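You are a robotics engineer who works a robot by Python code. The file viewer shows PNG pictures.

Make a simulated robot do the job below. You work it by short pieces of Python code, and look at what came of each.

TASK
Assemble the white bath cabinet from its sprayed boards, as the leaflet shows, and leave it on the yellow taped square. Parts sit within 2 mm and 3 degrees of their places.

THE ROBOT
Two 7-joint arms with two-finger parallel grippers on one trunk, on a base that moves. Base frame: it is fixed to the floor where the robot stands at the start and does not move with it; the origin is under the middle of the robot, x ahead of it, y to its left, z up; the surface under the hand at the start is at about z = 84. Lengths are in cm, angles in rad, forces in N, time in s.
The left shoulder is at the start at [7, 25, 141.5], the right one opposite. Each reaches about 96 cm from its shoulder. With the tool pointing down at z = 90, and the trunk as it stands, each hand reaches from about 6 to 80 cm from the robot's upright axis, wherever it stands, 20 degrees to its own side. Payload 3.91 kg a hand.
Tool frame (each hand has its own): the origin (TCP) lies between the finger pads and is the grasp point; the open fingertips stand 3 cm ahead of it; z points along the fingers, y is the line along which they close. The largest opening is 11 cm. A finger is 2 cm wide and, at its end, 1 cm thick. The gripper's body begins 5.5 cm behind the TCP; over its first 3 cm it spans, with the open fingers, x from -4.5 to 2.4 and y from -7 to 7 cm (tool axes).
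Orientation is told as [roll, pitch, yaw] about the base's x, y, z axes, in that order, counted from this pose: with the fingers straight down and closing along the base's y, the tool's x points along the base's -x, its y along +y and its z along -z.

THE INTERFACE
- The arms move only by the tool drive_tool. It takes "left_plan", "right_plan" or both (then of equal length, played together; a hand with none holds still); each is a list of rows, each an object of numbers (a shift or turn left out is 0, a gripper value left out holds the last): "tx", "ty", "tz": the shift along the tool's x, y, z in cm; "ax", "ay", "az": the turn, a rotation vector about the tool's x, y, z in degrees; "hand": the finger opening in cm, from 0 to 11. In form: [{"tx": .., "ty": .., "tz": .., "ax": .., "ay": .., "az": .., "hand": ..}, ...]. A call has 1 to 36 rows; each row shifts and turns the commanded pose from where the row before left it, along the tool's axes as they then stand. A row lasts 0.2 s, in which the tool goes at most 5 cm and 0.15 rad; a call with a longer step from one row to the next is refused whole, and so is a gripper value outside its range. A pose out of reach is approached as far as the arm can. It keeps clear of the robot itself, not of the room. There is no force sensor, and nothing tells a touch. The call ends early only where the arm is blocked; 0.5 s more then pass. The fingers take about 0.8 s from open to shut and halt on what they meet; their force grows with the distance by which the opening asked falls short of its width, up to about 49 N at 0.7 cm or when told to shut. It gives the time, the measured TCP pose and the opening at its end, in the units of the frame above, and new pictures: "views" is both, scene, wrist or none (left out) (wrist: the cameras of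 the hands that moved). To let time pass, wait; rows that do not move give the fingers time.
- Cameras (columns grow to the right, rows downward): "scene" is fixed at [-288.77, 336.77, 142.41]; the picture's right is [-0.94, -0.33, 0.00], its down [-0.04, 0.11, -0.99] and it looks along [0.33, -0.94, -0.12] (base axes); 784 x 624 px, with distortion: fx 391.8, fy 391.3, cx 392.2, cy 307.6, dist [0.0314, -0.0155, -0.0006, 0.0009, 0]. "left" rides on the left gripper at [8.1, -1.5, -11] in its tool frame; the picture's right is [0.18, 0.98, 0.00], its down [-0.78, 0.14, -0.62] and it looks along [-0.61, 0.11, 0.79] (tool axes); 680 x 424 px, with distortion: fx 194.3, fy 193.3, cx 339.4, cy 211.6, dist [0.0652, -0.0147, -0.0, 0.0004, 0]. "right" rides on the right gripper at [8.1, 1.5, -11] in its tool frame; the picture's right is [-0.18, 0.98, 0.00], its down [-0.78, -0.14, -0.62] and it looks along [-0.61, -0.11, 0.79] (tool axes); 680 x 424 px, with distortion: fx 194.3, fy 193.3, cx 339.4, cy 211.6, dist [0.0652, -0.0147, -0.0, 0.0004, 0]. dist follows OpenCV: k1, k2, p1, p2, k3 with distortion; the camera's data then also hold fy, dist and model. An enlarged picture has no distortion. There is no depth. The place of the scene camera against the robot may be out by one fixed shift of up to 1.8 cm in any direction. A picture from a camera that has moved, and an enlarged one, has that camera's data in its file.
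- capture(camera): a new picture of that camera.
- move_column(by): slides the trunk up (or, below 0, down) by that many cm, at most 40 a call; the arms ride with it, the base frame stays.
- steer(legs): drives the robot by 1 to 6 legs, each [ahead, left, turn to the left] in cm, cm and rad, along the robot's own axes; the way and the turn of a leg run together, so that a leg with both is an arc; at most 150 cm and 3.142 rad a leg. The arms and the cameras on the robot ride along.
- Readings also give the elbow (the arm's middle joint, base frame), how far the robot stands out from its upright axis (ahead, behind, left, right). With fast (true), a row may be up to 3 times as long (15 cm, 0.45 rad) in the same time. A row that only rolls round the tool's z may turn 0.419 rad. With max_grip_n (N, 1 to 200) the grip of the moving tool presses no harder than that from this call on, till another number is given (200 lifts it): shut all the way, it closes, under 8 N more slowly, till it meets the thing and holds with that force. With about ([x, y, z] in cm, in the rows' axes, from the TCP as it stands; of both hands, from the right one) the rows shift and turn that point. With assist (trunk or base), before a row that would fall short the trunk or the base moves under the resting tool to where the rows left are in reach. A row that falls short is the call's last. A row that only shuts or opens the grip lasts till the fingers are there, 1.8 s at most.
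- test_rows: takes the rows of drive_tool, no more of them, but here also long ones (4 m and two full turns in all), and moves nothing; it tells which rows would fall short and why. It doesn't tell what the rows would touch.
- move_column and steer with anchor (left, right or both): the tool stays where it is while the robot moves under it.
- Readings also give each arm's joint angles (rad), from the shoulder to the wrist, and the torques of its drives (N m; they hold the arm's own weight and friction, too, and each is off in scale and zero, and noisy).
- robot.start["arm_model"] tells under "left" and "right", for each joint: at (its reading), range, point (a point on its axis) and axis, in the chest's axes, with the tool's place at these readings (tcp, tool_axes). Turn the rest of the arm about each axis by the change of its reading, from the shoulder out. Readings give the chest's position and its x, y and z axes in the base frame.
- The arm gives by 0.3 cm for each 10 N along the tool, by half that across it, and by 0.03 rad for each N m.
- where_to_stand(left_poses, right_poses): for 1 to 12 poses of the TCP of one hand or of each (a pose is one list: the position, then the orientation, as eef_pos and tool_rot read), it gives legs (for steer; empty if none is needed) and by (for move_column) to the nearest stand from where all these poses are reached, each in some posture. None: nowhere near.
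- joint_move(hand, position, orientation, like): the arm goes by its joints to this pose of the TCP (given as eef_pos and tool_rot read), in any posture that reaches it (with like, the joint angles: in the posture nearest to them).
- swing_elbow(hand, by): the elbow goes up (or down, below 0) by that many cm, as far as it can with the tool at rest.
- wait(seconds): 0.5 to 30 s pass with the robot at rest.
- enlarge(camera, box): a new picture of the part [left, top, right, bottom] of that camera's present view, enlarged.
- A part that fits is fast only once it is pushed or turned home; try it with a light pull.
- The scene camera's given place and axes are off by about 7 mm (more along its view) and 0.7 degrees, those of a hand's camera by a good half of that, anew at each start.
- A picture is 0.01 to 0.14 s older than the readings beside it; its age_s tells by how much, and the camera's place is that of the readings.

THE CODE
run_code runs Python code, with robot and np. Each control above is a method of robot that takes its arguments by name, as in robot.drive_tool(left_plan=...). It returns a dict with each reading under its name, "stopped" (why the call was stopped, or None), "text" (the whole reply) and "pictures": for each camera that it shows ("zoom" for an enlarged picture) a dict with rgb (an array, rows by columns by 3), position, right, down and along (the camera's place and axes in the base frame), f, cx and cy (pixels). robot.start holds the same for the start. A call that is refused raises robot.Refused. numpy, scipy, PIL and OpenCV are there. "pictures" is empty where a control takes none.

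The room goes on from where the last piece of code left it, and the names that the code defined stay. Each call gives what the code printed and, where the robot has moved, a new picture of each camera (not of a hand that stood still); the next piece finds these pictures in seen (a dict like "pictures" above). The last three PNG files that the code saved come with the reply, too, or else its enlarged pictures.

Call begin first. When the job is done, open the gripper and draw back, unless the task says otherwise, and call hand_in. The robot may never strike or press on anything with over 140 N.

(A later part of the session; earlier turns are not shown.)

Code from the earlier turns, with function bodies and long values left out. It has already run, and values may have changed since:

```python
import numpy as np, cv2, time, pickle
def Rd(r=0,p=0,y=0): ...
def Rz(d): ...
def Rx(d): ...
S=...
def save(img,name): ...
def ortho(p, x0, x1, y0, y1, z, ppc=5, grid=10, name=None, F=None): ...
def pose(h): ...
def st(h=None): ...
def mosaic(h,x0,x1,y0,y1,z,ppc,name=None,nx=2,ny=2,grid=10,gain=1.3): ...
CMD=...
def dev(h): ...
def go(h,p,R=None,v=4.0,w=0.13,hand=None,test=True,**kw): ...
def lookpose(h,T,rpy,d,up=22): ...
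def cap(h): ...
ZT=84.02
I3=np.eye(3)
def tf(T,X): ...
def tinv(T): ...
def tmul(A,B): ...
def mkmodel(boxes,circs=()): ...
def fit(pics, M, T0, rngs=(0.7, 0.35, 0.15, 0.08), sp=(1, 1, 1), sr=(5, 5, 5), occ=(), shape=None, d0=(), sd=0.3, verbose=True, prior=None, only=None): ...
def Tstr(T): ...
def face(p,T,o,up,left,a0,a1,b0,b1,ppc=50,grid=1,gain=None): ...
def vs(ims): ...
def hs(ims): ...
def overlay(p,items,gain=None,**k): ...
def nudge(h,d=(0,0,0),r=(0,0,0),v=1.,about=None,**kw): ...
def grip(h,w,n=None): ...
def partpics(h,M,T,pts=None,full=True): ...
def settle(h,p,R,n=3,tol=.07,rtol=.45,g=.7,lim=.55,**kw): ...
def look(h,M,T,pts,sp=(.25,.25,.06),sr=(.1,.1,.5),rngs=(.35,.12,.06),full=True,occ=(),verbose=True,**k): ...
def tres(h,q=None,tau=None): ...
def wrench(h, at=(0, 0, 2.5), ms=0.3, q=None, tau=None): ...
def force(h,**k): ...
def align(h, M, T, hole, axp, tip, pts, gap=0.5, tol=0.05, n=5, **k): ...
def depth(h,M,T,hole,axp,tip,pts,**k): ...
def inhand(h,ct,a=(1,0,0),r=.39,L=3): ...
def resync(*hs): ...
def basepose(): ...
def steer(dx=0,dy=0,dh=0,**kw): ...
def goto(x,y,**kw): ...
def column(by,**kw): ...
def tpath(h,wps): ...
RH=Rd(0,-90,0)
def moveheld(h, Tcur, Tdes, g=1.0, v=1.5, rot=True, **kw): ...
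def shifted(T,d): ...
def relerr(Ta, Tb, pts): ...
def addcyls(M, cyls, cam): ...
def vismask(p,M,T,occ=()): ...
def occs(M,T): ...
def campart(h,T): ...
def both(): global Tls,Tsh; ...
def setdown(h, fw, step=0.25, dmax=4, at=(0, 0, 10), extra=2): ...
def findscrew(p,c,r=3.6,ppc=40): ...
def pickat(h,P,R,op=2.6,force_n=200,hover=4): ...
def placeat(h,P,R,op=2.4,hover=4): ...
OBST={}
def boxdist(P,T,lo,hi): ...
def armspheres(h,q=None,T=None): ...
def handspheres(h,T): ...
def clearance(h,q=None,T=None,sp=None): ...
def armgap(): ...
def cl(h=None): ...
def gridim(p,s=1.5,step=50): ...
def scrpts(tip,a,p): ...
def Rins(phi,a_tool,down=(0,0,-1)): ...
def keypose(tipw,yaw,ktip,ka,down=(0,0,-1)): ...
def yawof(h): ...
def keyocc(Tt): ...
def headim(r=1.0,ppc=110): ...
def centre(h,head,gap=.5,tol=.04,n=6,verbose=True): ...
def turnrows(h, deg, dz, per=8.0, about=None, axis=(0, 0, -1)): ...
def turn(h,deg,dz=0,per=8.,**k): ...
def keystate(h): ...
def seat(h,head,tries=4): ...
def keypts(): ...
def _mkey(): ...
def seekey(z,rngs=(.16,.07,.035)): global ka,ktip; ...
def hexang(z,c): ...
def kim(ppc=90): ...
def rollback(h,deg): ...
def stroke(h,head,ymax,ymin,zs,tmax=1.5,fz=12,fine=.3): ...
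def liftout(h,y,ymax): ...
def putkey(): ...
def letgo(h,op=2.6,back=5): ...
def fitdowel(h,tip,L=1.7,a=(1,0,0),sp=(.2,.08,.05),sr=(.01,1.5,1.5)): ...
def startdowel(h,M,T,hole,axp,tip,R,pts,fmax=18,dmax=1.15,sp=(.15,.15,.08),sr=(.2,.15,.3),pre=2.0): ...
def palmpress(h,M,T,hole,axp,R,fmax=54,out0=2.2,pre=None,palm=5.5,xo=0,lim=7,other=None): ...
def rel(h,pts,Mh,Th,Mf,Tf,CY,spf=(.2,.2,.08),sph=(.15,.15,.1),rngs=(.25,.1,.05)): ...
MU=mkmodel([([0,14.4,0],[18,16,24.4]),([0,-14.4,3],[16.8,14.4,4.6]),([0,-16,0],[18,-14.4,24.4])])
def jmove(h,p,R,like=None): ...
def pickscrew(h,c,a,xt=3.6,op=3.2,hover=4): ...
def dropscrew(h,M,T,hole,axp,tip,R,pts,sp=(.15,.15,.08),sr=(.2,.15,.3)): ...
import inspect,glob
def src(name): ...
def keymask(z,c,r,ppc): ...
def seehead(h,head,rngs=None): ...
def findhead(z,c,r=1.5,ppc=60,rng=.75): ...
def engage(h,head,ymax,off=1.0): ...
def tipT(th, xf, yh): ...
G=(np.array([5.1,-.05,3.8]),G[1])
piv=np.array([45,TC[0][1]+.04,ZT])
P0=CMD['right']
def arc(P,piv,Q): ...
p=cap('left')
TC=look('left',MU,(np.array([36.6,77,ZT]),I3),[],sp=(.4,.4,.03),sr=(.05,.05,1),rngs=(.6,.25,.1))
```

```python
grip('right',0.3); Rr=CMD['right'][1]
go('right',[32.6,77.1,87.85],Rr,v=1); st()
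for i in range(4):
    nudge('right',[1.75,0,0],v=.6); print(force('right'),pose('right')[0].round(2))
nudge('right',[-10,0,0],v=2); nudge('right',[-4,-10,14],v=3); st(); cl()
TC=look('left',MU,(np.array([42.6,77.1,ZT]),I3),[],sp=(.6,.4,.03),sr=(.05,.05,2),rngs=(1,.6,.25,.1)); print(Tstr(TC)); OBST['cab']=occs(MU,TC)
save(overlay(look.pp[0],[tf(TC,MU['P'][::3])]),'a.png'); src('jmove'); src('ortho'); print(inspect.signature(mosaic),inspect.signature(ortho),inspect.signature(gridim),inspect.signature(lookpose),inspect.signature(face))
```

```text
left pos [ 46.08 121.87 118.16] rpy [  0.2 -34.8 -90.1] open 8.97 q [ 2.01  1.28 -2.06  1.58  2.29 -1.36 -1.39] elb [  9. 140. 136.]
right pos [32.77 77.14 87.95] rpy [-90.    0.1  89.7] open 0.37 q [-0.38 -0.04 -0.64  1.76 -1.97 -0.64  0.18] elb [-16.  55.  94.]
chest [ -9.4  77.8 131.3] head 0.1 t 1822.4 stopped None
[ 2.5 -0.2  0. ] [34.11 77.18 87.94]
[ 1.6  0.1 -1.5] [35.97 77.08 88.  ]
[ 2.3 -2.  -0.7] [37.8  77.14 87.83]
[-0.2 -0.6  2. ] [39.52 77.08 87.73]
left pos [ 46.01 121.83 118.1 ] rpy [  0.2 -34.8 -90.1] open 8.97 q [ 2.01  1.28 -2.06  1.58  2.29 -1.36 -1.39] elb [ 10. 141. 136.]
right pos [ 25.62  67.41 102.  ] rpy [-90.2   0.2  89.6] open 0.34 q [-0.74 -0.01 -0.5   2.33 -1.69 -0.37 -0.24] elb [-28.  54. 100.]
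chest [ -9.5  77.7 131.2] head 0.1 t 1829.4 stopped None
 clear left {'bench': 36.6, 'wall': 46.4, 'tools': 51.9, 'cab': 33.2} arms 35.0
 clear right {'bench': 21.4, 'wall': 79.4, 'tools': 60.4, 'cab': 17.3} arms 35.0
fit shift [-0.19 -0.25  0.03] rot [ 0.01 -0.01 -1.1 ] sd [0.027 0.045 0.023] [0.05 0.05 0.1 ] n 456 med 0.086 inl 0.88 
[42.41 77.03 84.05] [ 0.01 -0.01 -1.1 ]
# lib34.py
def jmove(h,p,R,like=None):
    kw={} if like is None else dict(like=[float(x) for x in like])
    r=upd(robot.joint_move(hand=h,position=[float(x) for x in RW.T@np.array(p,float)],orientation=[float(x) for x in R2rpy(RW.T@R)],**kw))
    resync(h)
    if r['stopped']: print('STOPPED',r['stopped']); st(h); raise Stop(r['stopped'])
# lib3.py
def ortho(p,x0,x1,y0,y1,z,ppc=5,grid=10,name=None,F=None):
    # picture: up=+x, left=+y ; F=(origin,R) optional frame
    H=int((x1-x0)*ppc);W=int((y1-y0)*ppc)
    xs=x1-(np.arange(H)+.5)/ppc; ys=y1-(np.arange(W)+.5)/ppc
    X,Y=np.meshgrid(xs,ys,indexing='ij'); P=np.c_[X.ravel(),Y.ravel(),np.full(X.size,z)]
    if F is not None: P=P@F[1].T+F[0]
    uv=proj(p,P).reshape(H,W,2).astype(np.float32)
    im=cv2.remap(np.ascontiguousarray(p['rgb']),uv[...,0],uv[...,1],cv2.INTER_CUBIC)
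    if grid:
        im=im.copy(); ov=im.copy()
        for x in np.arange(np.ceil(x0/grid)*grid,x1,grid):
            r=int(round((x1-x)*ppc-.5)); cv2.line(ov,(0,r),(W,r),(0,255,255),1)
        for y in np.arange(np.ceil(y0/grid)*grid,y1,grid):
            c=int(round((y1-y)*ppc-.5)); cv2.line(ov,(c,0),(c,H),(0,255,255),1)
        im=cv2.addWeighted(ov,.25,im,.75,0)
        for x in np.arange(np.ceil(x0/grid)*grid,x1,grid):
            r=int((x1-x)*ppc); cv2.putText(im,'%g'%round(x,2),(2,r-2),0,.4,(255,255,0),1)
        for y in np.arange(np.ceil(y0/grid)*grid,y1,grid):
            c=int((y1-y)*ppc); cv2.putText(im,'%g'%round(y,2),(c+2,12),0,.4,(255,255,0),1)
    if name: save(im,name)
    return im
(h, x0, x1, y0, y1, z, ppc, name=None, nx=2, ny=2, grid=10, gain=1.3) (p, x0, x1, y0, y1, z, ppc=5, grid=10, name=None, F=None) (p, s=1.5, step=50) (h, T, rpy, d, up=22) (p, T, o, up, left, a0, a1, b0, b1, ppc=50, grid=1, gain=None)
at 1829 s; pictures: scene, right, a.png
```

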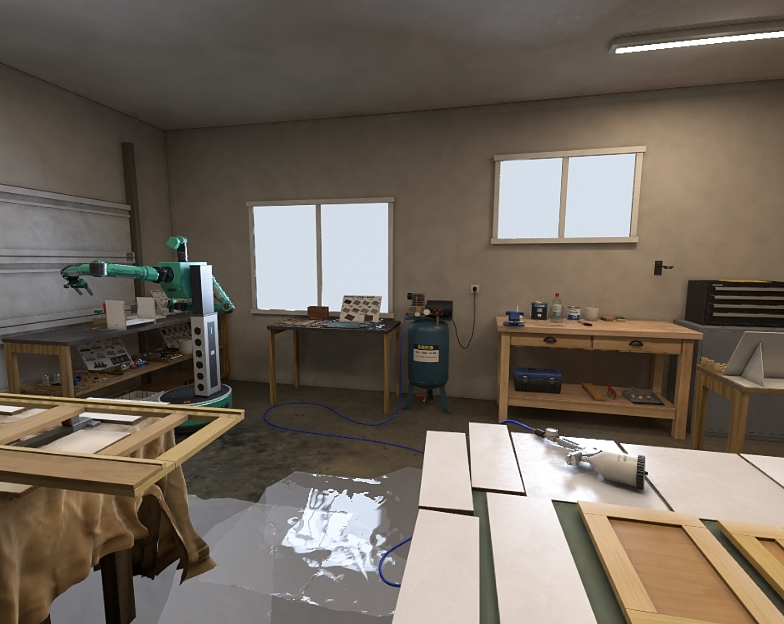

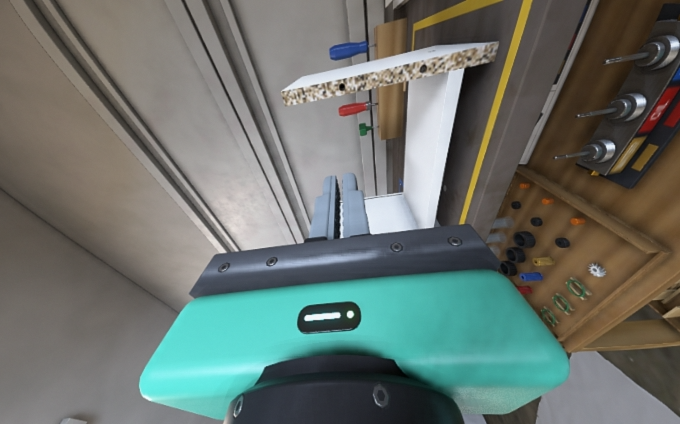

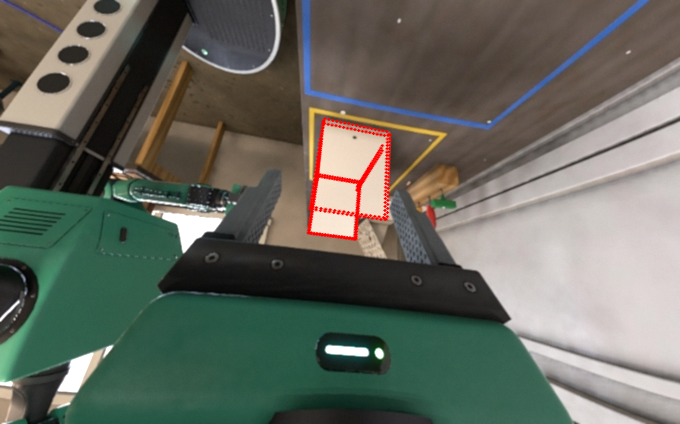

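```python
am=robot.start['arm_model']['right']; print(am['at'],am['range'])
go('right',[28,55,118],CMD['right'][1],v=4)
jmove('right',[36,42,118],Rd(0,0,0),like=am['at']); st(); cl()
go('left',[40,112,125],Rd(0,0,0),v=4); column(8); cl()
goto(5,56); st(); cl()
go('right',[66,36,118],Rd(0,0,0),v=4); cl()
mosaic('right',55,102,10,62,ZT+1.8,16,name='a.png')
```

```text
[0.61593, 0.07243, -0.47333, 1.50255, 0.35657, -2.01359, 0.51976] [[-1.15192, 2.96706], [-0.40143, 2.56563], [-2.56563, 2.56563], [0.03491, 2.51327], [-2.86234, 2.86234], [-2.00713, 2.00713], [-3.00197, 3.00197]]
right hand would fall short: row 3, 4, 5, 6 (row 3: joint 4 at its end (1 is at the shoulder); short by 2.9 cm and 0.0 rad; the last pose is in reach with the trunk moved by 15.0 cm; with assist the robot looks for a place from which the rows are in reach)
Traceback (most recent call last):
  File "code127", line 2, in <module>
    go('right',[28,55,118],CMD['right'][1],v=4)
    ~~^^^^^^^^^^^^^^^^^^^^^^^^^^^^^^^^^^^^^^^^^
Stop: reach
at 1829 s; pictures: scene
```

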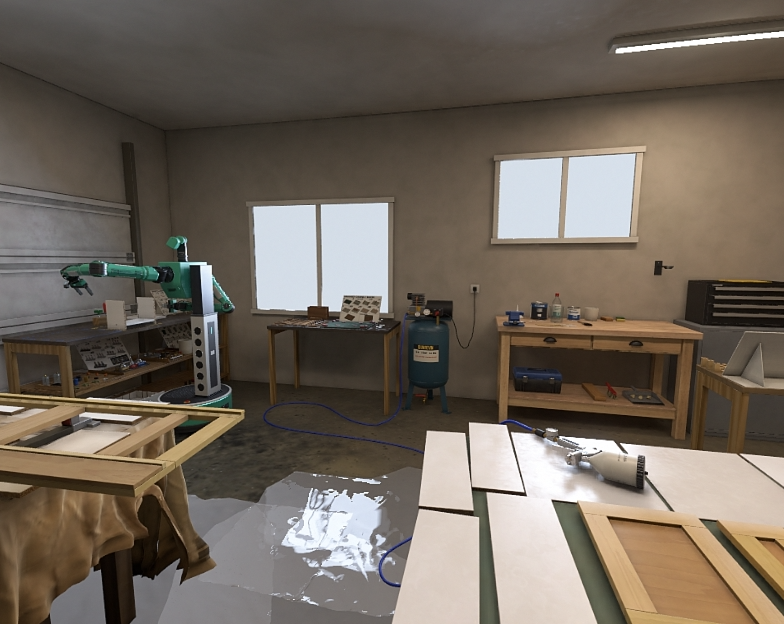

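```python
go('right',[30,40,104],CMD['right'][1],v=4); column(12); 
jmove('right',[32,36,114],Rd(0,0,0),like=[1.0,.9,-1.0,1.9,1.2,-1.7,.3]); st(); cl()
go('left',[36,112,128],Rd(0,0,0),v=4); cl()
goto(5,56); st(); cl()
go('right',[68,36,118],Rd(0,0,0),v=4); cl()
mosaic('right',55,102,10,62,ZT+1.8,16,name='a.png')
```

```text
chest z 143.16 None
left pos [ 46.06 121.81 130.21] rpy [  0.2 -34.7 -90.1] open 8.97 q [ 2.01  1.28 -2.07  1.58  2.29 -1.36 -1.39] elb [ 10. 140. 149.]
right pos [ 32.04  35.94 113.89] rpy [ 0.1 -0.1 -0.2] open 0.34 q [ 0.6   1.42 -0.84  2.18  1.33 -1.44  0.72] elb [  3.  13. 138.]
chest [ -9.2  77.3 143.4] head 0.1 t 1836.9 stopped None
 clear left {'bench': 48.6, 'wall': 46.3, 'tools': 57.7, 'cab': 40.5} arms 37.0
 clear right {'bench': 35.6, 'wall': 45.3, 'tools': 49.2, 'cab': 23.2} arms 37.0
 clear left {'bench': 49.9, 'wall': 58.2, 'tools': 55.0, 'cab': 28.8} arms 37.0
 clear right {'bench': 35.7, 'wall': 45.4, 'tools': 49.1, 'cab': 23.1} arms 37.0
base [ 5.188 56.095  0.001] None
left pos [ 51.39  90.52 128.22] rpy [-0.1  0.1  0. ] open 8.97 q [ 2.2   1.2  -2.17  2.17  1.74 -1.45  0.89] elb [ 26. 118. 152.]
right pos [ 47.37  14.43 113.92] rpy [ 0.1  0.  -0.2] open 0.34 q [ 0.64  1.43 -0.88  2.18  1.35 -1.44  0.72] elb [ 18.  -8. 138.]
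chest [  6.1  56.1 143. ] head 0.0 t 1843.0 stopped None
 clear left {'bench': 49.9, 'wall': 42.9, 'tools': 39.4, 'cab': 25.5} arms 37.0
 clear right {'bench': 35.6, 'wall': 24.0, 'tools': 48.6, 'cab': 41.4} arms 37.0
 clear left {'bench': 49.9, 'wall': 43.0, 'tools': 39.5, 'cab': 25.5} arms 37.0
 clear right {'bench': 38.8, 'wall': 26.4, 'tools': 25.9, 'cab': 24.6} arms 37.0
at 1845 s; pictures: scene, right, left, a.png
```

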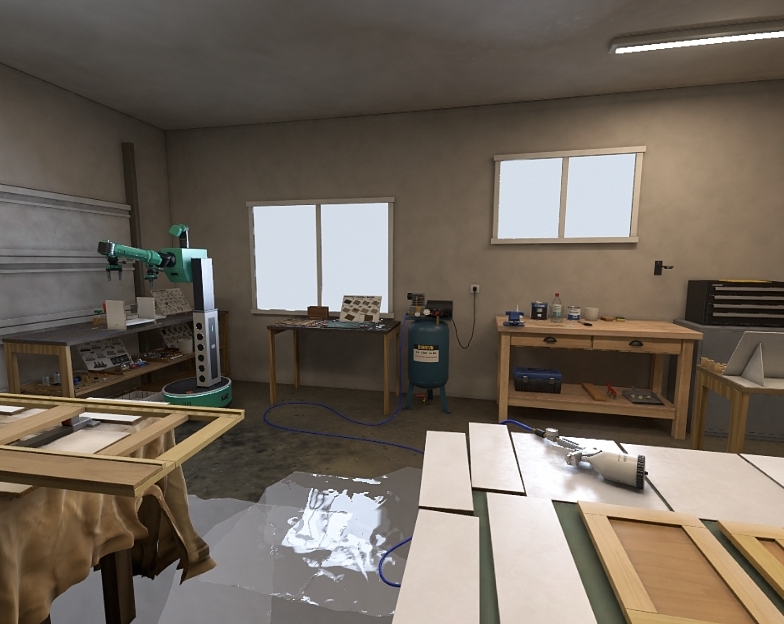

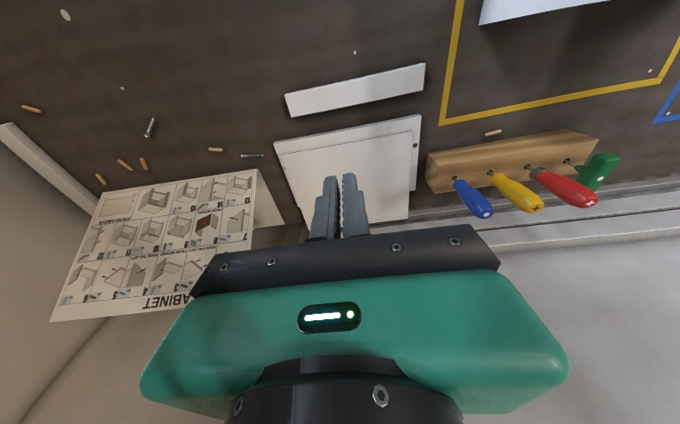

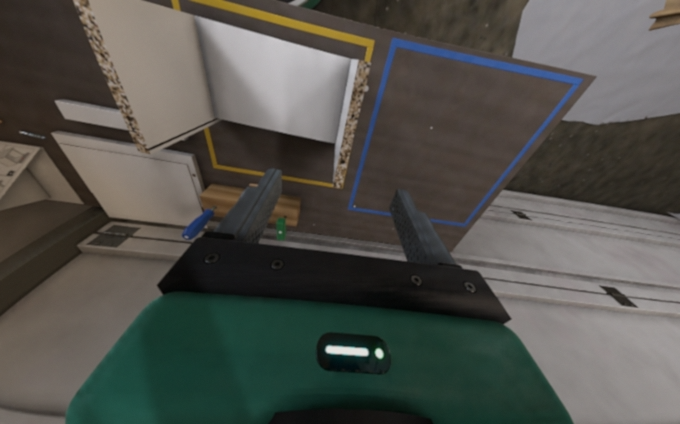

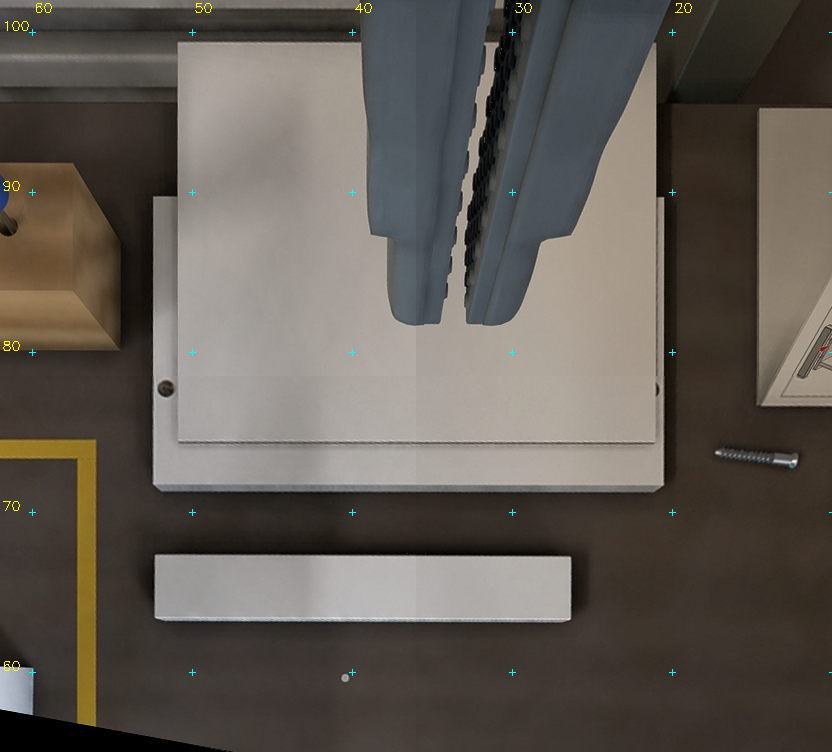

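```python
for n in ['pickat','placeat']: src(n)
MST=mkmodel([([-2,-13,0],[2,13,1.6])])
TSA=look('right',MST,(np.array([65.3,39.35,ZT]),I3),[MST['P'][::20]],sp=(.3,.3,.02),sr=(.02,.02,1)); print(Tstr(TSA))
grip('right',6.5); go('right',[65.3,39.35,100],Rd(0,0,-90),v=4); cl('right'); st()
TSA=look('right',MST,TSA,[],sp=(.3,.3,.02),sr=(.02,.02,1)); print(Tstr(TSA)); save(overlay(look.pp[0],[tf(TSA,MST['P'][::3])]),'a.png')
```

```text
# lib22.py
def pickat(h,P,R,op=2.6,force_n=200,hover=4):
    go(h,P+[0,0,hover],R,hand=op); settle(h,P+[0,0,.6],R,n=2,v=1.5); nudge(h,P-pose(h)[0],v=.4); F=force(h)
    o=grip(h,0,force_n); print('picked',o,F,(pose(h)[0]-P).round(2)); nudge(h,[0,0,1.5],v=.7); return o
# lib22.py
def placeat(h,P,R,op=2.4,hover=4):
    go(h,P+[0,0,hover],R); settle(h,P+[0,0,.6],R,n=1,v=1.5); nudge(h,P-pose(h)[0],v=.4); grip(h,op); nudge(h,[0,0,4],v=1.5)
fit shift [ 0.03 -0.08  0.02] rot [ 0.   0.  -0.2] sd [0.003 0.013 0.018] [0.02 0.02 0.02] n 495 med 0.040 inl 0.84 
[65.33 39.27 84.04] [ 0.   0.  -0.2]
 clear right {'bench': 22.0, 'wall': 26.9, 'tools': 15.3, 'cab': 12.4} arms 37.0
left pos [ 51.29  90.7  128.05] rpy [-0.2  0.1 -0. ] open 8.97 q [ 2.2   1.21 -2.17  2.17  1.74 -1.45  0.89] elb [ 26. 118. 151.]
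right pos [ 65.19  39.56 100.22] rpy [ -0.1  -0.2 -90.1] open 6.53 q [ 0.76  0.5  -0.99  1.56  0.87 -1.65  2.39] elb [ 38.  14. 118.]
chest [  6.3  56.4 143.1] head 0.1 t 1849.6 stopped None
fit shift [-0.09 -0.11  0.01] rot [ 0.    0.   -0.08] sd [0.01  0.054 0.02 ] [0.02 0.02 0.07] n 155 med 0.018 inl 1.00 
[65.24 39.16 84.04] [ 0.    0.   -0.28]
at 1850 s; pictures: scene, right, a.png
```

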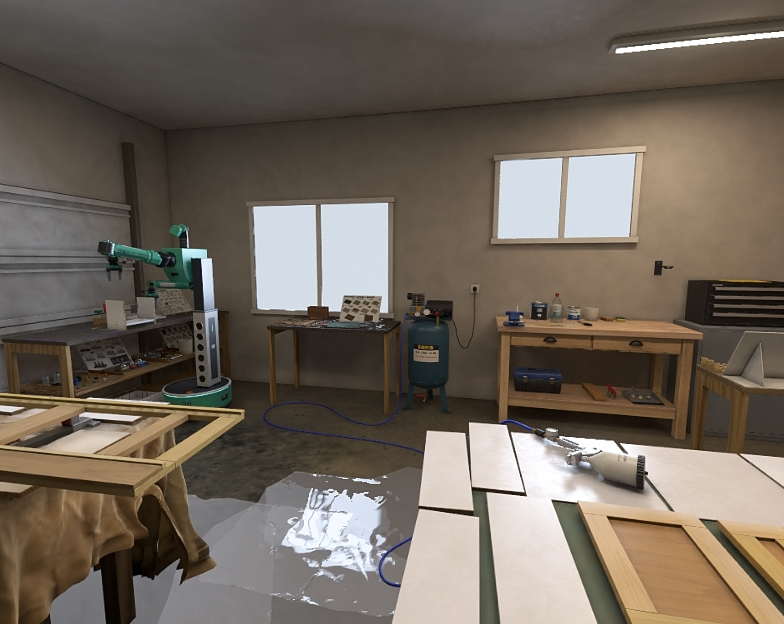

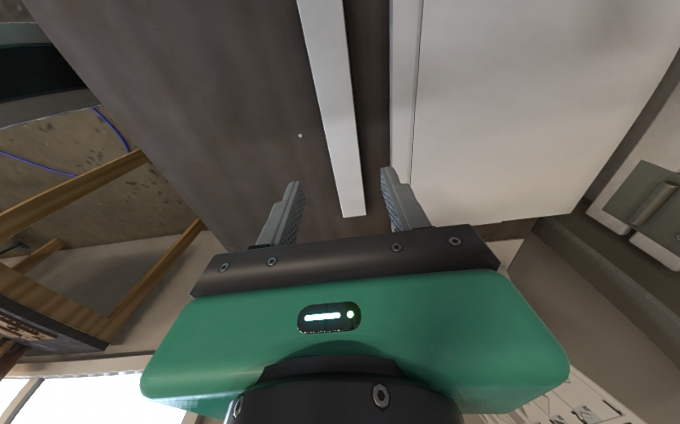

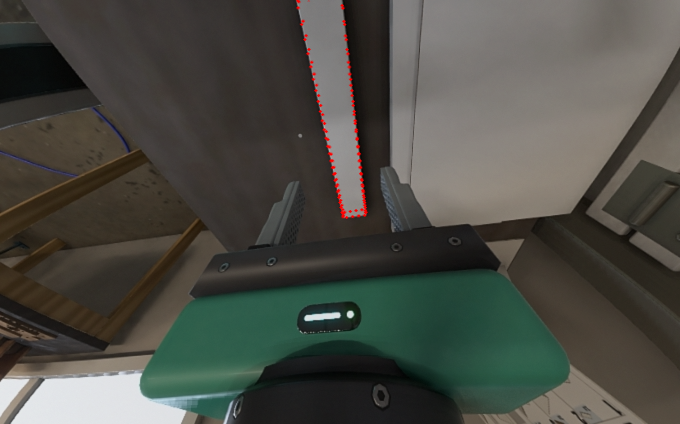

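```python
P=np.array([TSA[0][0],TSA[0][1],ZT+3.3]); R=Rd(0,0,-90.2)
pickat('right',P,R,op=6.0,hover=5); nudge('right',[0,0,5],v=2); print(force('right'))
go('right',[50,20,94],Rd(0,0,-90),v=3); cl('right'); go('right',[45,1,94],Rd(0,0,-90),v=3); cl('right'); st()
placeat('right',np.array([45,1,ZT+3.32]),Rd(0,0,-90),op=6); nudge('right',[0,0,8],v=3)
TSA=look('right',MST,(np.array([45,1,ZT]),I3),[],sp=(.3,.3,.02),sr=(.02,.02,1)); print(Tstr(TSA)); save(overlay(look.pp[0],[tf(TSA,MST['P'][::3])]),'a.png')
```

```text
picked 3.91 [ 0.9  0.4 -1.1] [ 0.11  0.04 -0.03]
[0.6 0.4 0.9]
 clear right {'bench': 15.7, 'wall': 29.9, 'tools': 37.7, 'cab': 30.1} arms 37.0
 clear right {'bench': 15.7, 'wall': 24.4, 'tools': 55.2, 'cab': 48.0} arms 37.0
left pos [ 51.25  90.49 128.12] rpy [-0.1  0.1  0. ] open 8.97 q [ 2.19  1.2  -2.17  2.17  1.74 -1.44  0.89] elb [ 26. 118. 151.]
right pos [44.85  1.26 94.13] rpy [ -0.2  -0.2 -90. ] open 3.91 q [ 0.21  1.39 -0.88  1.74  1.23 -0.97  1.95] elb [ 16.  -8. 135.]
chest [  6.1  56.2 143.1] head 0.1 t 1862.0 stopped None
fit shift [-0.1  -0.03  0.01] rot [ 0.    0.   -0.03] sd [0.009 0.054 0.02 ] [0.02 0.02 0.07] n 153 med 0.018 inl 1.00 
[44.9   0.97 84.03] [ 0.    0.   -0.03]
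at 1868 s; pictures: scene, right, a.png
```

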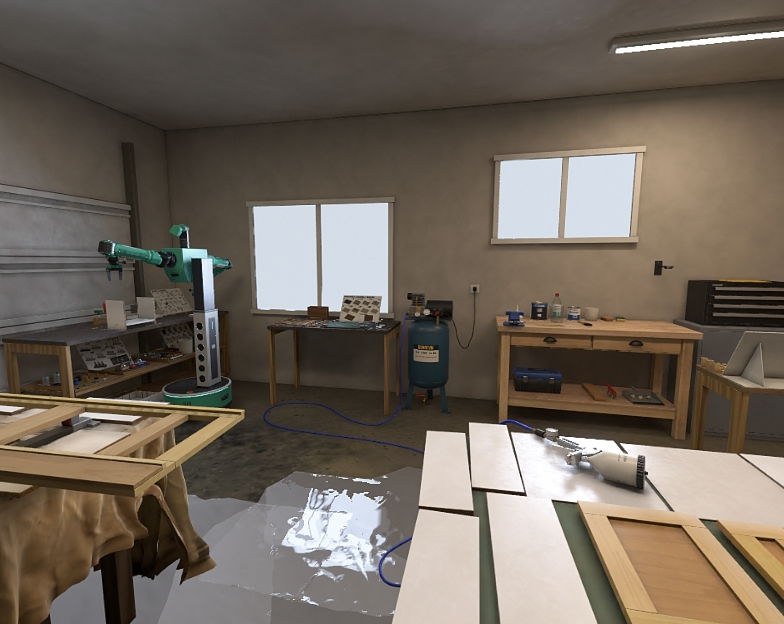

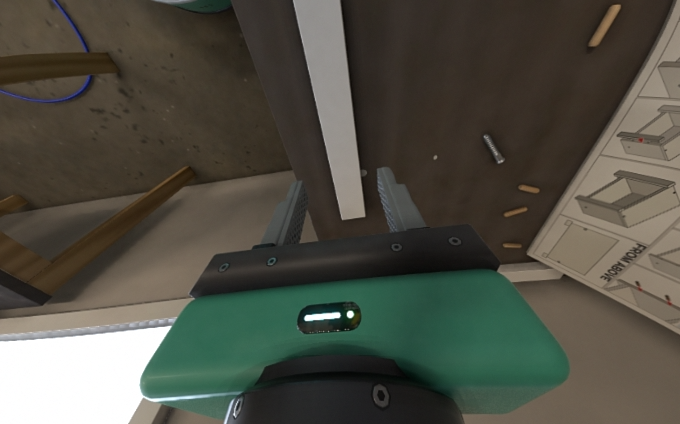

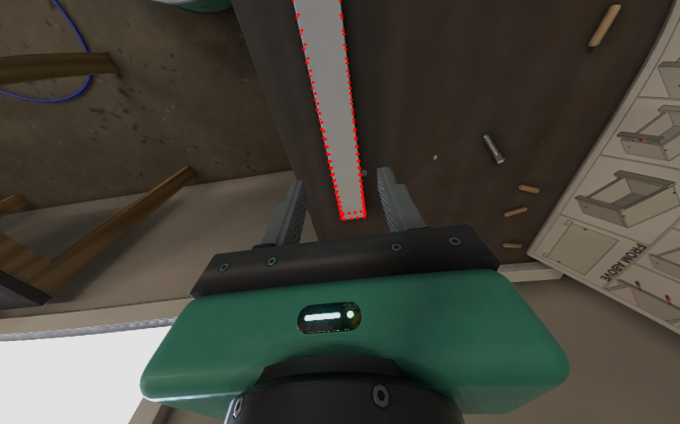

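```python
MT0=mkmodel([([0,-16,0],[18,16,1.6])],[([6,y,1.6],[0,0,1],.53) for y in(-15.2,15.2)]) if False else mkmodel([([0,-16,0],[18,16,1.6])])
MB=mkmodel([([-12.45,-14.9,0],[12.45,14.9,.3])])
go('right',[60,25,100],Rd(0,0,-45),v=4,hand=9); go('right',[72.8,36.5,94],Rd(0,0,0),v=3); cl('right')
TB=(np.array([86.85,36,ZT+1.6]),I3); TT=(np.array([71.75,36.5,ZT]),I3)
TT=look('right',MT0,TT,[],sp=(.3,.3,.02),sr=(.02,.02,1),occ=occs(MB,TB)); print(Tstr(TT))
settle('right',[TT[0][0]+1.1,TT[0][1],89.3],Rd(0,0,0),n=1,v=1.5); F0=force('right')
for i in range(10):
    nudge('right',[0,0,-.2]); F=force('right')
    if F[2]-F0[2]<-12: break
print(F,pose('right')[0])
for i in range(2):
    nudge('right',[-2,0,0],v=.5); print(force('right'),pose('right')[0].round(2))
p=cap('right'); save(ortho(p,55,95,15,58,ZT+1.6,ppc=14,grid=5),'a.png')
```

```text
clear right {'bench': 16.0, 'wall': 21.4, 'tools': 13.0, 'cab': 20.0} arms 37.0
fit shift [ 0.05 -0.09  0.03] rot [-0.    0.   -0.08] sd [0.008 0.016 0.015] [0.02 0.02 0.04] n 250 med 0.008 inl 0.99 
[71.8  36.42 84.05] [-0.    0.   -0.08]
[  2.5   0.3 -13.5] [72.892 36.281 88.63 ]
[ -7.6  -0.2 -11. ] [71.13 36.39 88.56]
[ -3.8   0.5 -13.6] [69.09 36.36 88.56]
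at 1881 s; pictures: scene, right, a.png
```

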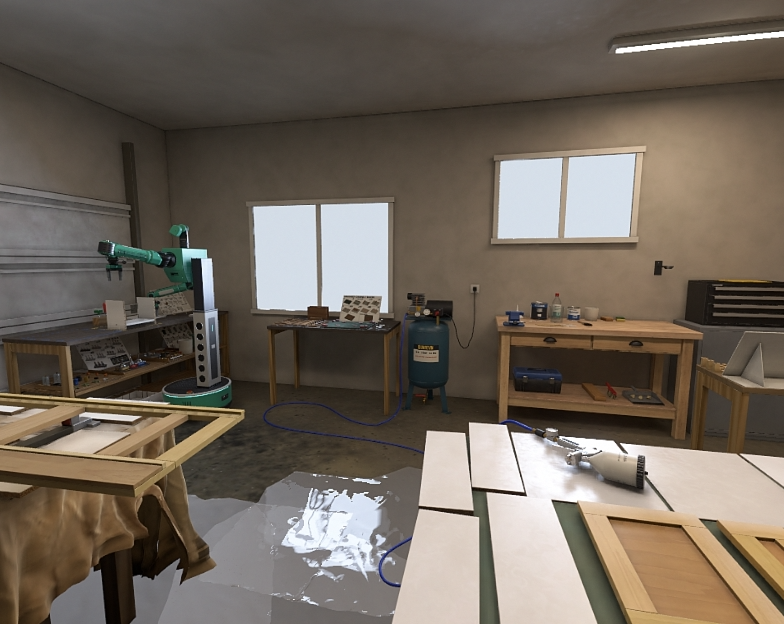

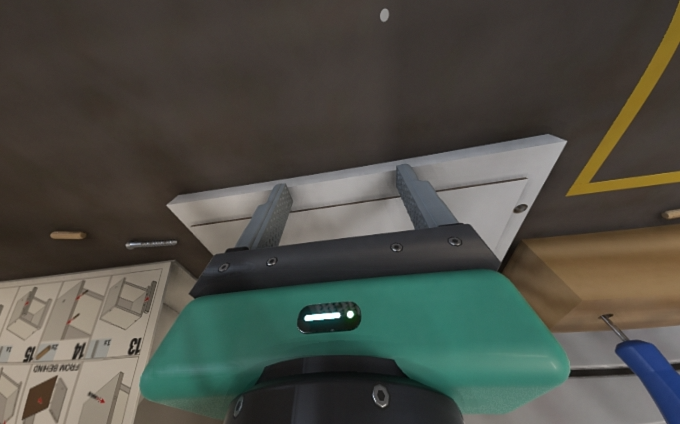

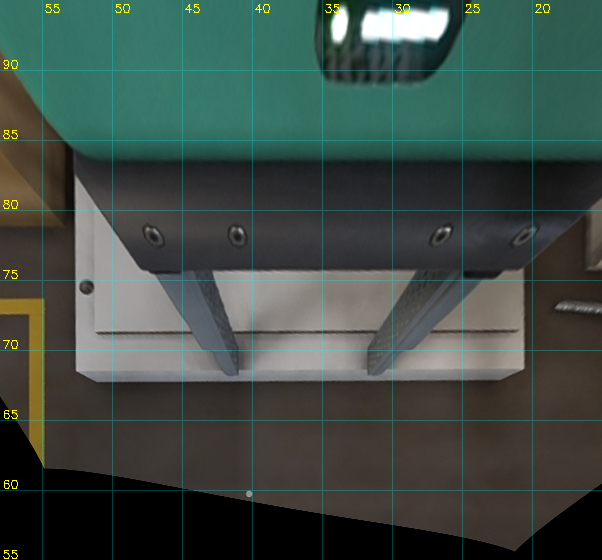

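```python
def seeT(h,TT,dx):
    TT=(TT[0]+[dx,0,0],TT[1]); return look(h,MT0,TT,[],sp=(.6,.3,.02),sr=(.02,.02,2),rngs=(.9,.4,.15,.07),occ=occs(MB,tmul(TT,RB)),verbose=False)
RB=tmul(tinv(TT),TB)
def dragT(h,TT,dx,fn=18):
    nudge(h,[0,0,1.4],v=1); settle(h,[TT[0][0]+1.45,TT[0][1],89.1],Rd(0,0,0),n=1,v=1); F0=force(h)
    for i in range(10):
        nudge(h,[0,0,-.2]); F=force(h)
        if F[2]-F0[2]<-fn+2: break
    x0=pose(h)[0][0]; nudge(h,[dx,0,0],v=.6); F=force(h); T2=seeT(h,TT,dx+.3); print(F,'hand',round(pose(h)[0][0]-x0,2),'board',round(T2[0][0]-TT[0][0],2),Tstr(T2)); return T2
TT=seeT('right',TT,-3.2); print(Tstr(TT))
TT=dragT('right',TT,-4)
TT=dragT('right',TT,-6)
p=cap('right'); save(overlay(p,[tf(TT,MT0['P'][::3])]),'a.png')
```

```text
[68.56 36.56 84.04] [-0.   -0.    0.29]
[ -1.2   0.2 -19.8] hand -3.74 board -3.55 [65.01 36.7  84.01] [ 0.   -0.    0.12]
[ -4.4   0.1 -18.3] hand -5.74 board -5.58 [59.43 36.83 84.04] [ 0.   -0.    0.13]
at 1895 s; pictures: scene, right, a.png
```

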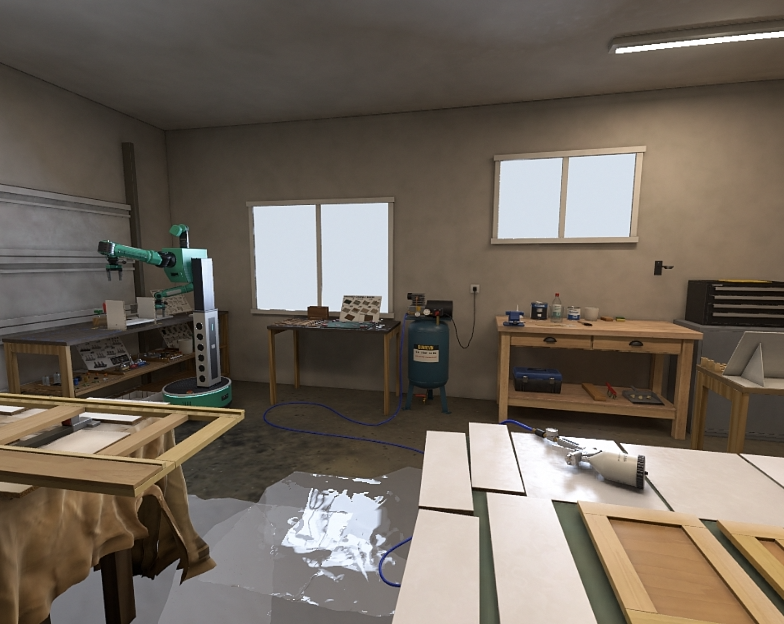

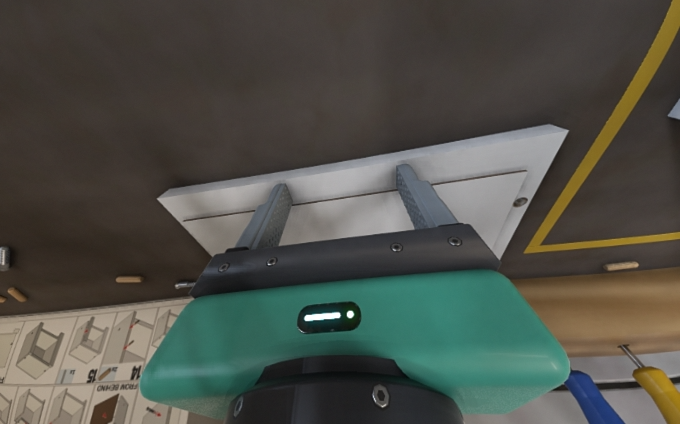

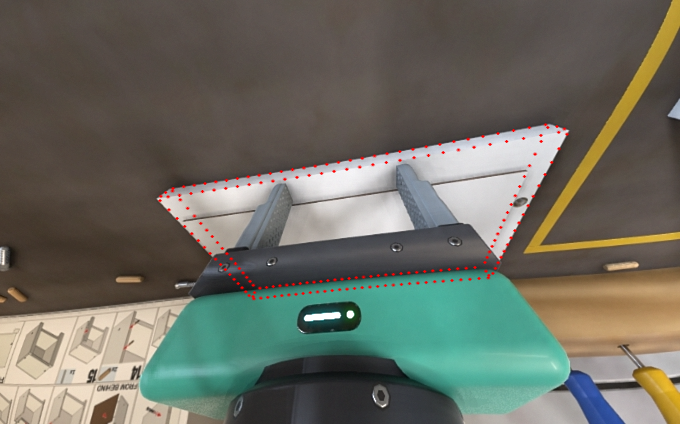

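```python
TT=dragT('right',TT,-10); cl('right')
TT=dragT('right',TT,38.0-TT[0][0]-.2); cl('right')
nudge('right',[0,0,3],v=1); go('right',[60,37,104],Rd(0,0,0),v=3); cl('right')
TB=tmul(TT,RB)
pp=partpics('right',MB,TB,[MB['P'][::10]])
TB=fit(pp,MB,TB,sp=(.5,.5,.02),sr=(.02,.02,1),rngs=(.5,.2,.08)); print(Tstr(TB))
save(ortho(pp[0],30,75,15,58,ZT+1.9,ppc=14,grid=5),'a.png'); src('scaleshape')
```

```text
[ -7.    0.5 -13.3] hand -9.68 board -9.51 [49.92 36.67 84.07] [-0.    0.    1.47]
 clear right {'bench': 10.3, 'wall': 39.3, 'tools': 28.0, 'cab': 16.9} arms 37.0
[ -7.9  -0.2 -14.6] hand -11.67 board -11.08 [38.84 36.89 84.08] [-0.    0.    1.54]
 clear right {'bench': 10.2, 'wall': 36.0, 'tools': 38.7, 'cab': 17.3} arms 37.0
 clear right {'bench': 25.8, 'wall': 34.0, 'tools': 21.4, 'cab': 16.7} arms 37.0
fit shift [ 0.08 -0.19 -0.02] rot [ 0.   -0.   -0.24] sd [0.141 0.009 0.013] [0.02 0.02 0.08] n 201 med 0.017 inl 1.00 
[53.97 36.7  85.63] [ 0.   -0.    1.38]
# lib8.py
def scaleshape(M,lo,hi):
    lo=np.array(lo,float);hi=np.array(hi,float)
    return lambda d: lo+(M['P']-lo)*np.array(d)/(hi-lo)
at 1918 s; pictures: scene, right, a.png
```

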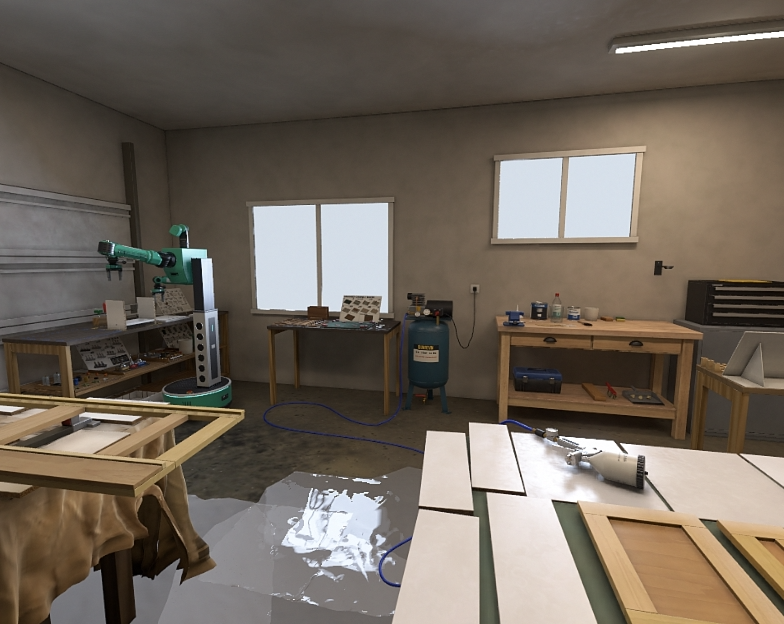

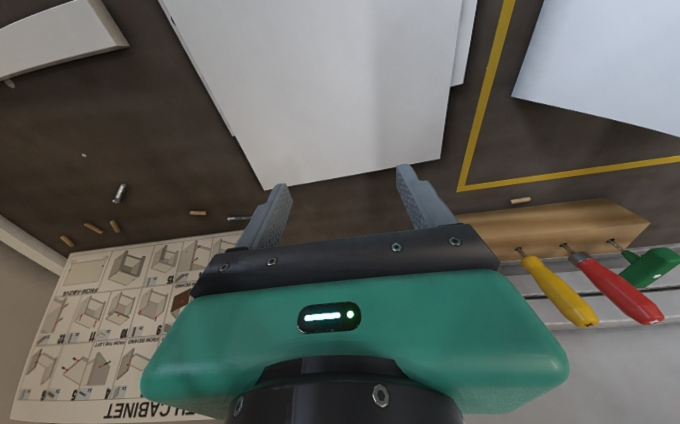

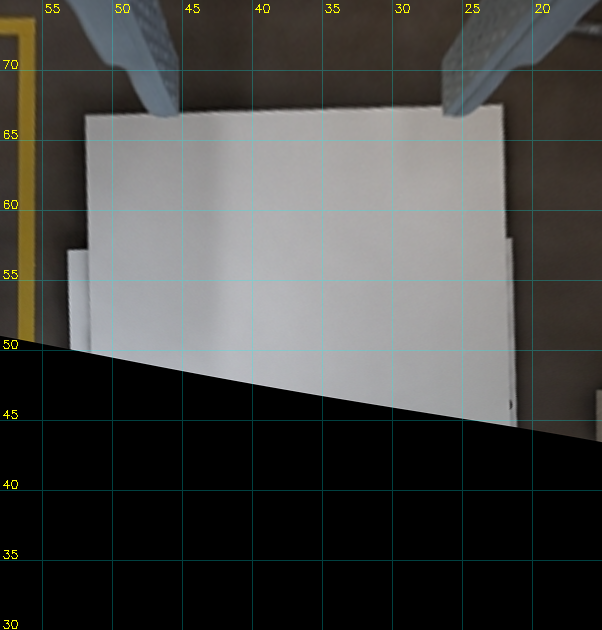

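```python
grip('right',11); go('right',[50,36.5,112],Rd(0,-12,0),v=3); cl('right')
TB=(np.array([54.65,36.7,ZT+1.6]),Rz(1.4)); cs=[np.array([[x,y,.3]])+np.array([[2,2,0],[-2,-2,0]]) for x in(-12.45,12.45) for y in(-14.9,14.9)]
pp=partpics('right',MB,TB,cs)
TB=fit(pp,MB,TB,sp=(.5,.5,.01),sr=(.02,.02,1),rngs=(.35,.15,.06),shape=lambda d:MB['P']*[d[0]/24.9,d[1]/29.8,1],d0=(24.9,29.8),only=lambda M:M['P'][:,2]>.29); print(Tstr(TB))
TT=fit(pp,MT0,(np.array([39.6,36.9,ZT]),Rz(1.5)),sp=(.5,.5,.01),sr=(.02,.02,1),rngs=(.35,.15,.06),occ=occs(MB,TB)); print(Tstr(TT))
save(ortho(pp[0],30,75,15,58,ZT+1.9,ppc=14,grid=5),'a.png'); save(vs([hs([overlay(p,[tf(TB,MB['P'])]) for p in pp[i:i+2]]) for i in(1,3)]),'b.png')
```

```text
clear right {'bench': 33.3, 'wall': 34.8, 'tools': 34.4, 'cab': 19.9} arms 37.0
fit shift [-0.07  0.04 -0.  ] rot [ 0.01 -0.    0.05] sd [0.006 0.004 0.01 ] [0.02 0.02 0.02] n 382 med 0.020 inl 0.92 dims [24.796 29.755] [0.011 0.011]
[54.58 36.74 85.62] [ 0.01 -0.    1.45]
fit shift [-0.2  -0.06  0.  ] rot [-0.    0.   -0.06] sd [0.068 0.007 0.008] [0.02 0.02 0.08] n 127 med 0.026 inl 1.00 
[39.4  36.85 84.02] [-0.    0.    1.44]
at 1921 s; pictures: scene, right, a.png, b.png
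```

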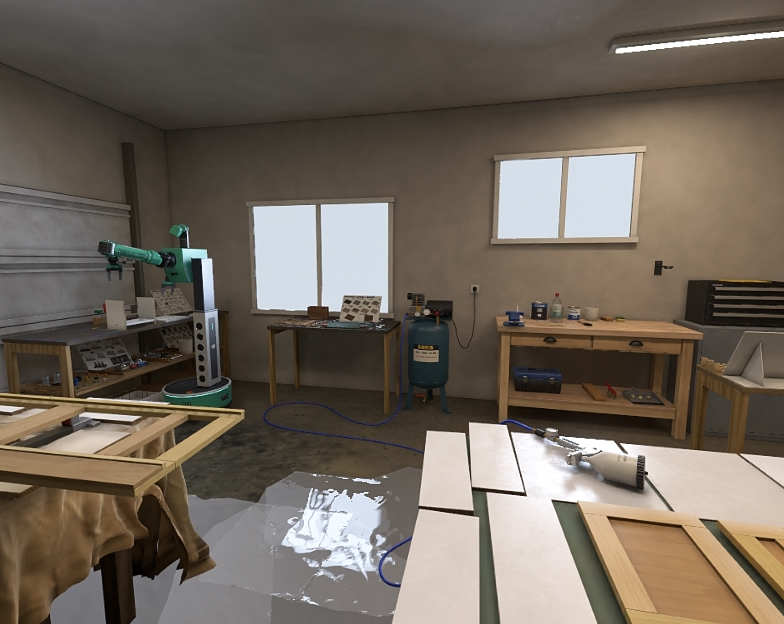

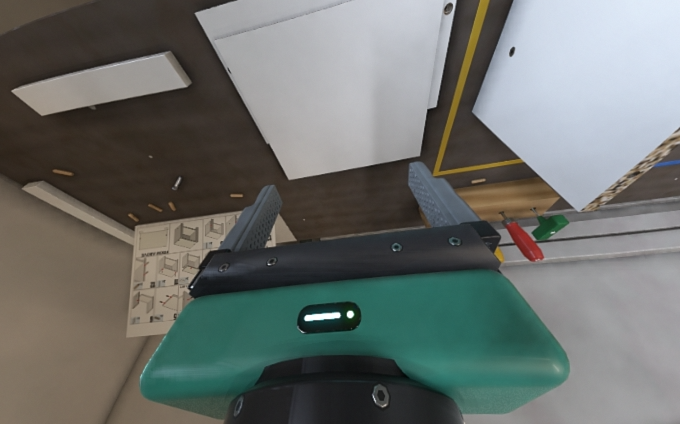

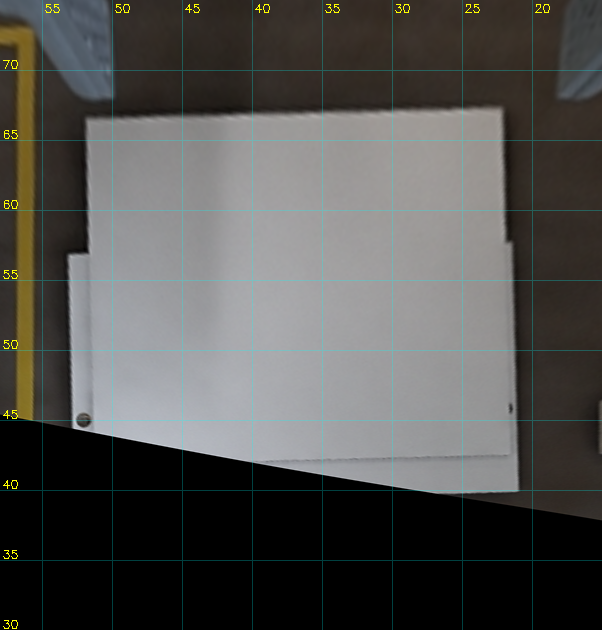

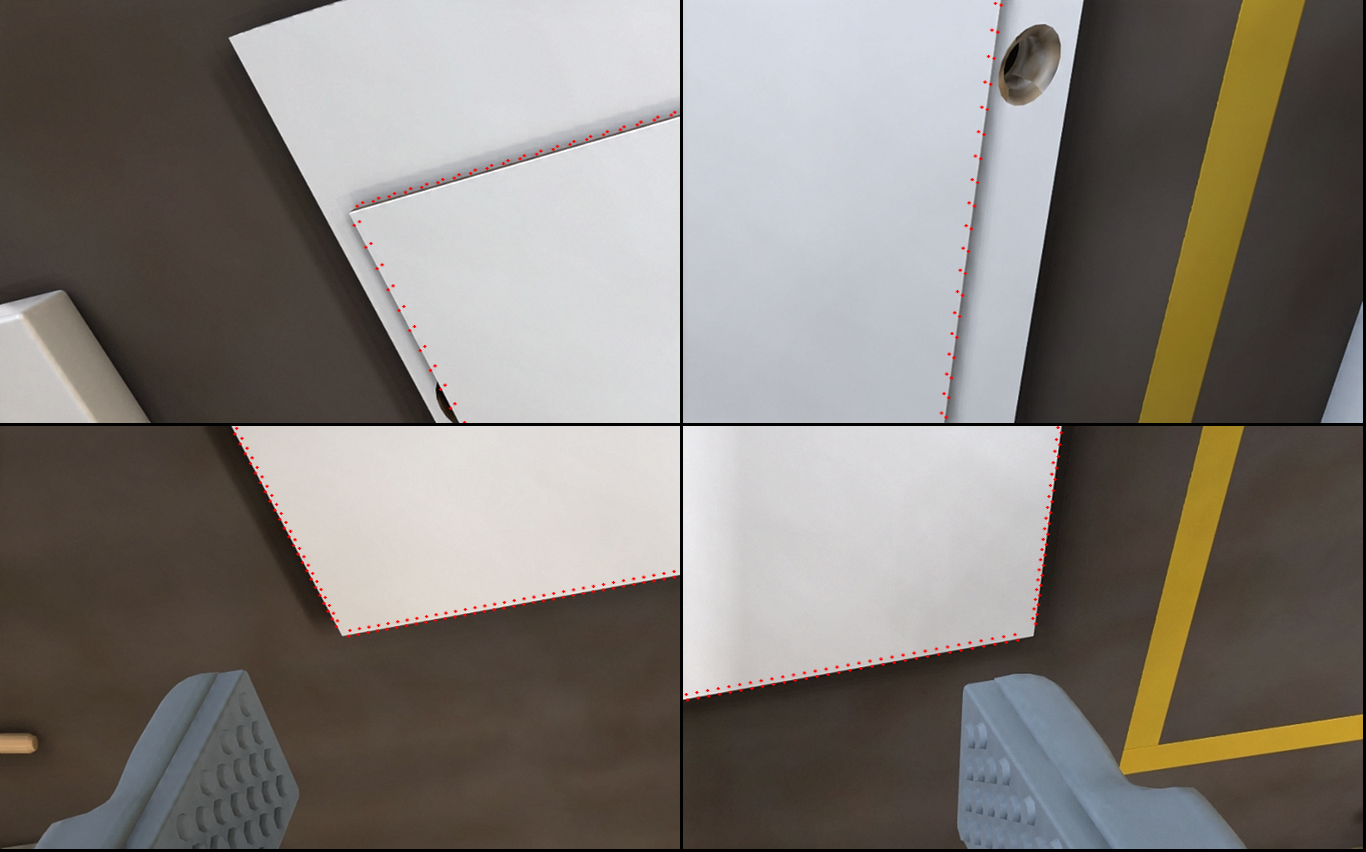

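```python
MB=mkmodel([([-12.4,-14.88,0],[12.4,14.88,.3])])
go('right',[69.3,36.9,94],Rd(0,0,0),v=3,hand=10); settle('right',[69.3,36.9,ZT+3.45],Rd(0,0,0),n=1,v=1.5)
for x in(66,62,59,56.4):
    go('right',[x,36.9,ZT+3.45],v=.7); print(force('right'),pose('right')[0].round(2))
nudge('right',[1,0,0]); nudge('right',[0,0,6],v=2)
go('right',[40,36.5,112],Rd(0,-12,0),v=3); cl('right')
TB=(np.array([43.0,36.6,ZT+1.6]),Rz(0)); 
TB=look('right',MB,TB,[],sp=(.5,.5,.01),sr=(.02,.02,1),rngs=(.7,.35,.15,.06)); print(Tstr(TB))
save(ortho(look.pp[0],25,70,15,58,ZT+1.9,ppc=14,grid=5),'a.png')
```

```text
[0.5 0.1 0.3] [65.93 37.   87.69]
[-0.3 -0.3  0.4] [61.97 37.1  87.75]
[-0.3 -0.1  0.2] [58.96 37.08 87.65]
[-3.3 -1.   0.5] [56.39 37.11 87.6 ]
right hand would fall short: row 9 (row 9: joint 4 at its end (1 is at the shoulder); short by 1.0 cm and 0.017 rad; the last pose is in reach with the trunk moved by 5.0 cm; with assist the robot looks for a place from which the rows are in reach)
Traceback (most recent call last):
  File "code135", line 6, in <module>
    go('right',[40,36.5,112],Rd(0,-12,0),v=3); cl('right')
    ~~^^^^^^^^^^^^^^^^^^^^^^^^^^^^^^^^^^^^^^^
Stop: reach
at 1932 s; pictures: scene, right
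```

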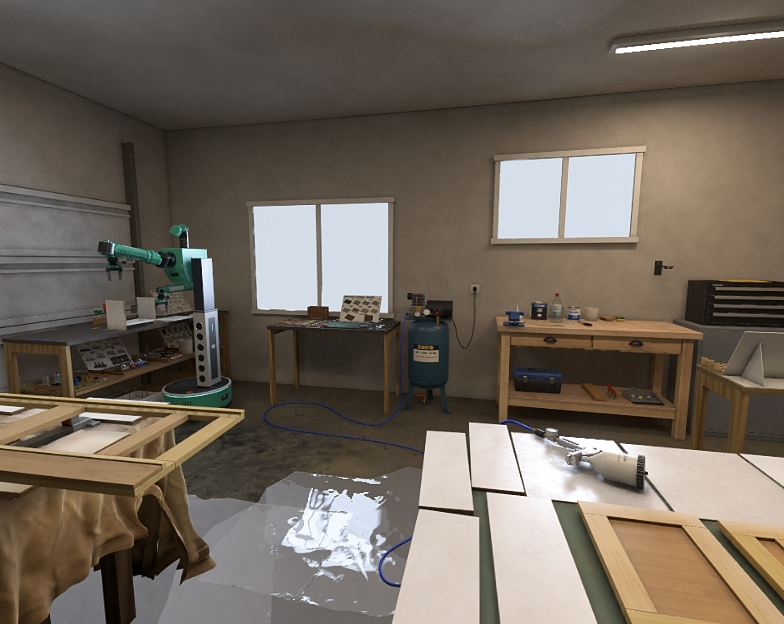

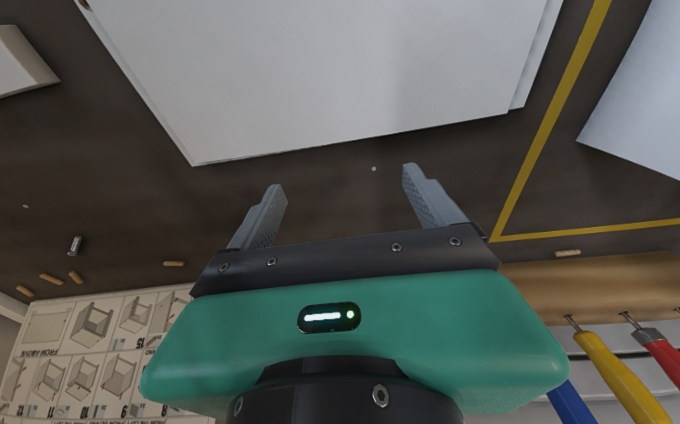

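```python
go('right',[55,36.5,106],Rd(0,-12,0),v=3); goto(-12,58); cl()
TB=(np.array([43.0,36.6,ZT+1.6]),Rz(0)); 
TB=look('right',MB,TB,[],sp=(.5,.5,.01),sr=(.02,.02,1),rngs=(.7,.35,.15,.06)); print(Tstr(TB))
save(ortho(look.pp[0],25,70,15,58,ZT+1.9,ppc=14,grid=5),'a.png')
Rg=Rx(-90)@RH
print(tpath('right',[([26,37,104],Rd(0,0,90)),([22,37,96],Rg),([24,37,85.8],Rg),([33.5,37,85.8],Rg),([33.5,37,100],Rg)]))
st()
```

```text
base [-12.341  57.897  -0.001] None
 clear left {'bench': 49.9, 'wall': 60.3, 'tools': 52.3, 'cab': 26.2} arms 37.0
 clear right {'bench': 27.5, 'wall': 37.9, 'tools': 43.0, 'cab': 17.0} arms 37.0
fit shift [-0.12 -0.25 -0.  ] rot [ 0.    0.01 -0.93] sd [0.006 0.033 0.01 ] [0.02 0.02 0.05] n 270 med 0.033 inl 0.96 
[42.88 36.35 85.62] [ 0.    0.01 -0.93]
every row is in reach
left pos [ 33.91  92.37 128.16] rpy [-0.1 -0.1 -0.1] open 8.97 q [ 2.2   1.2  -2.17  2.17  1.74 -1.44  0.89] elb [  9. 120. 152.]
right pos [ 37.25  38.46 106.11] rpy [ -0.1 -12.    0.2] open 10.01 q [ 0.74  0.79 -1.12  2.09  0.81 -1.58  1.12] elb [ 16.   5. 122.]
chest [-11.4  57.9 143. ] head -0.0 t 1936.0 stopped None
at 1936 s; pictures: scene, right, left, a.png
```

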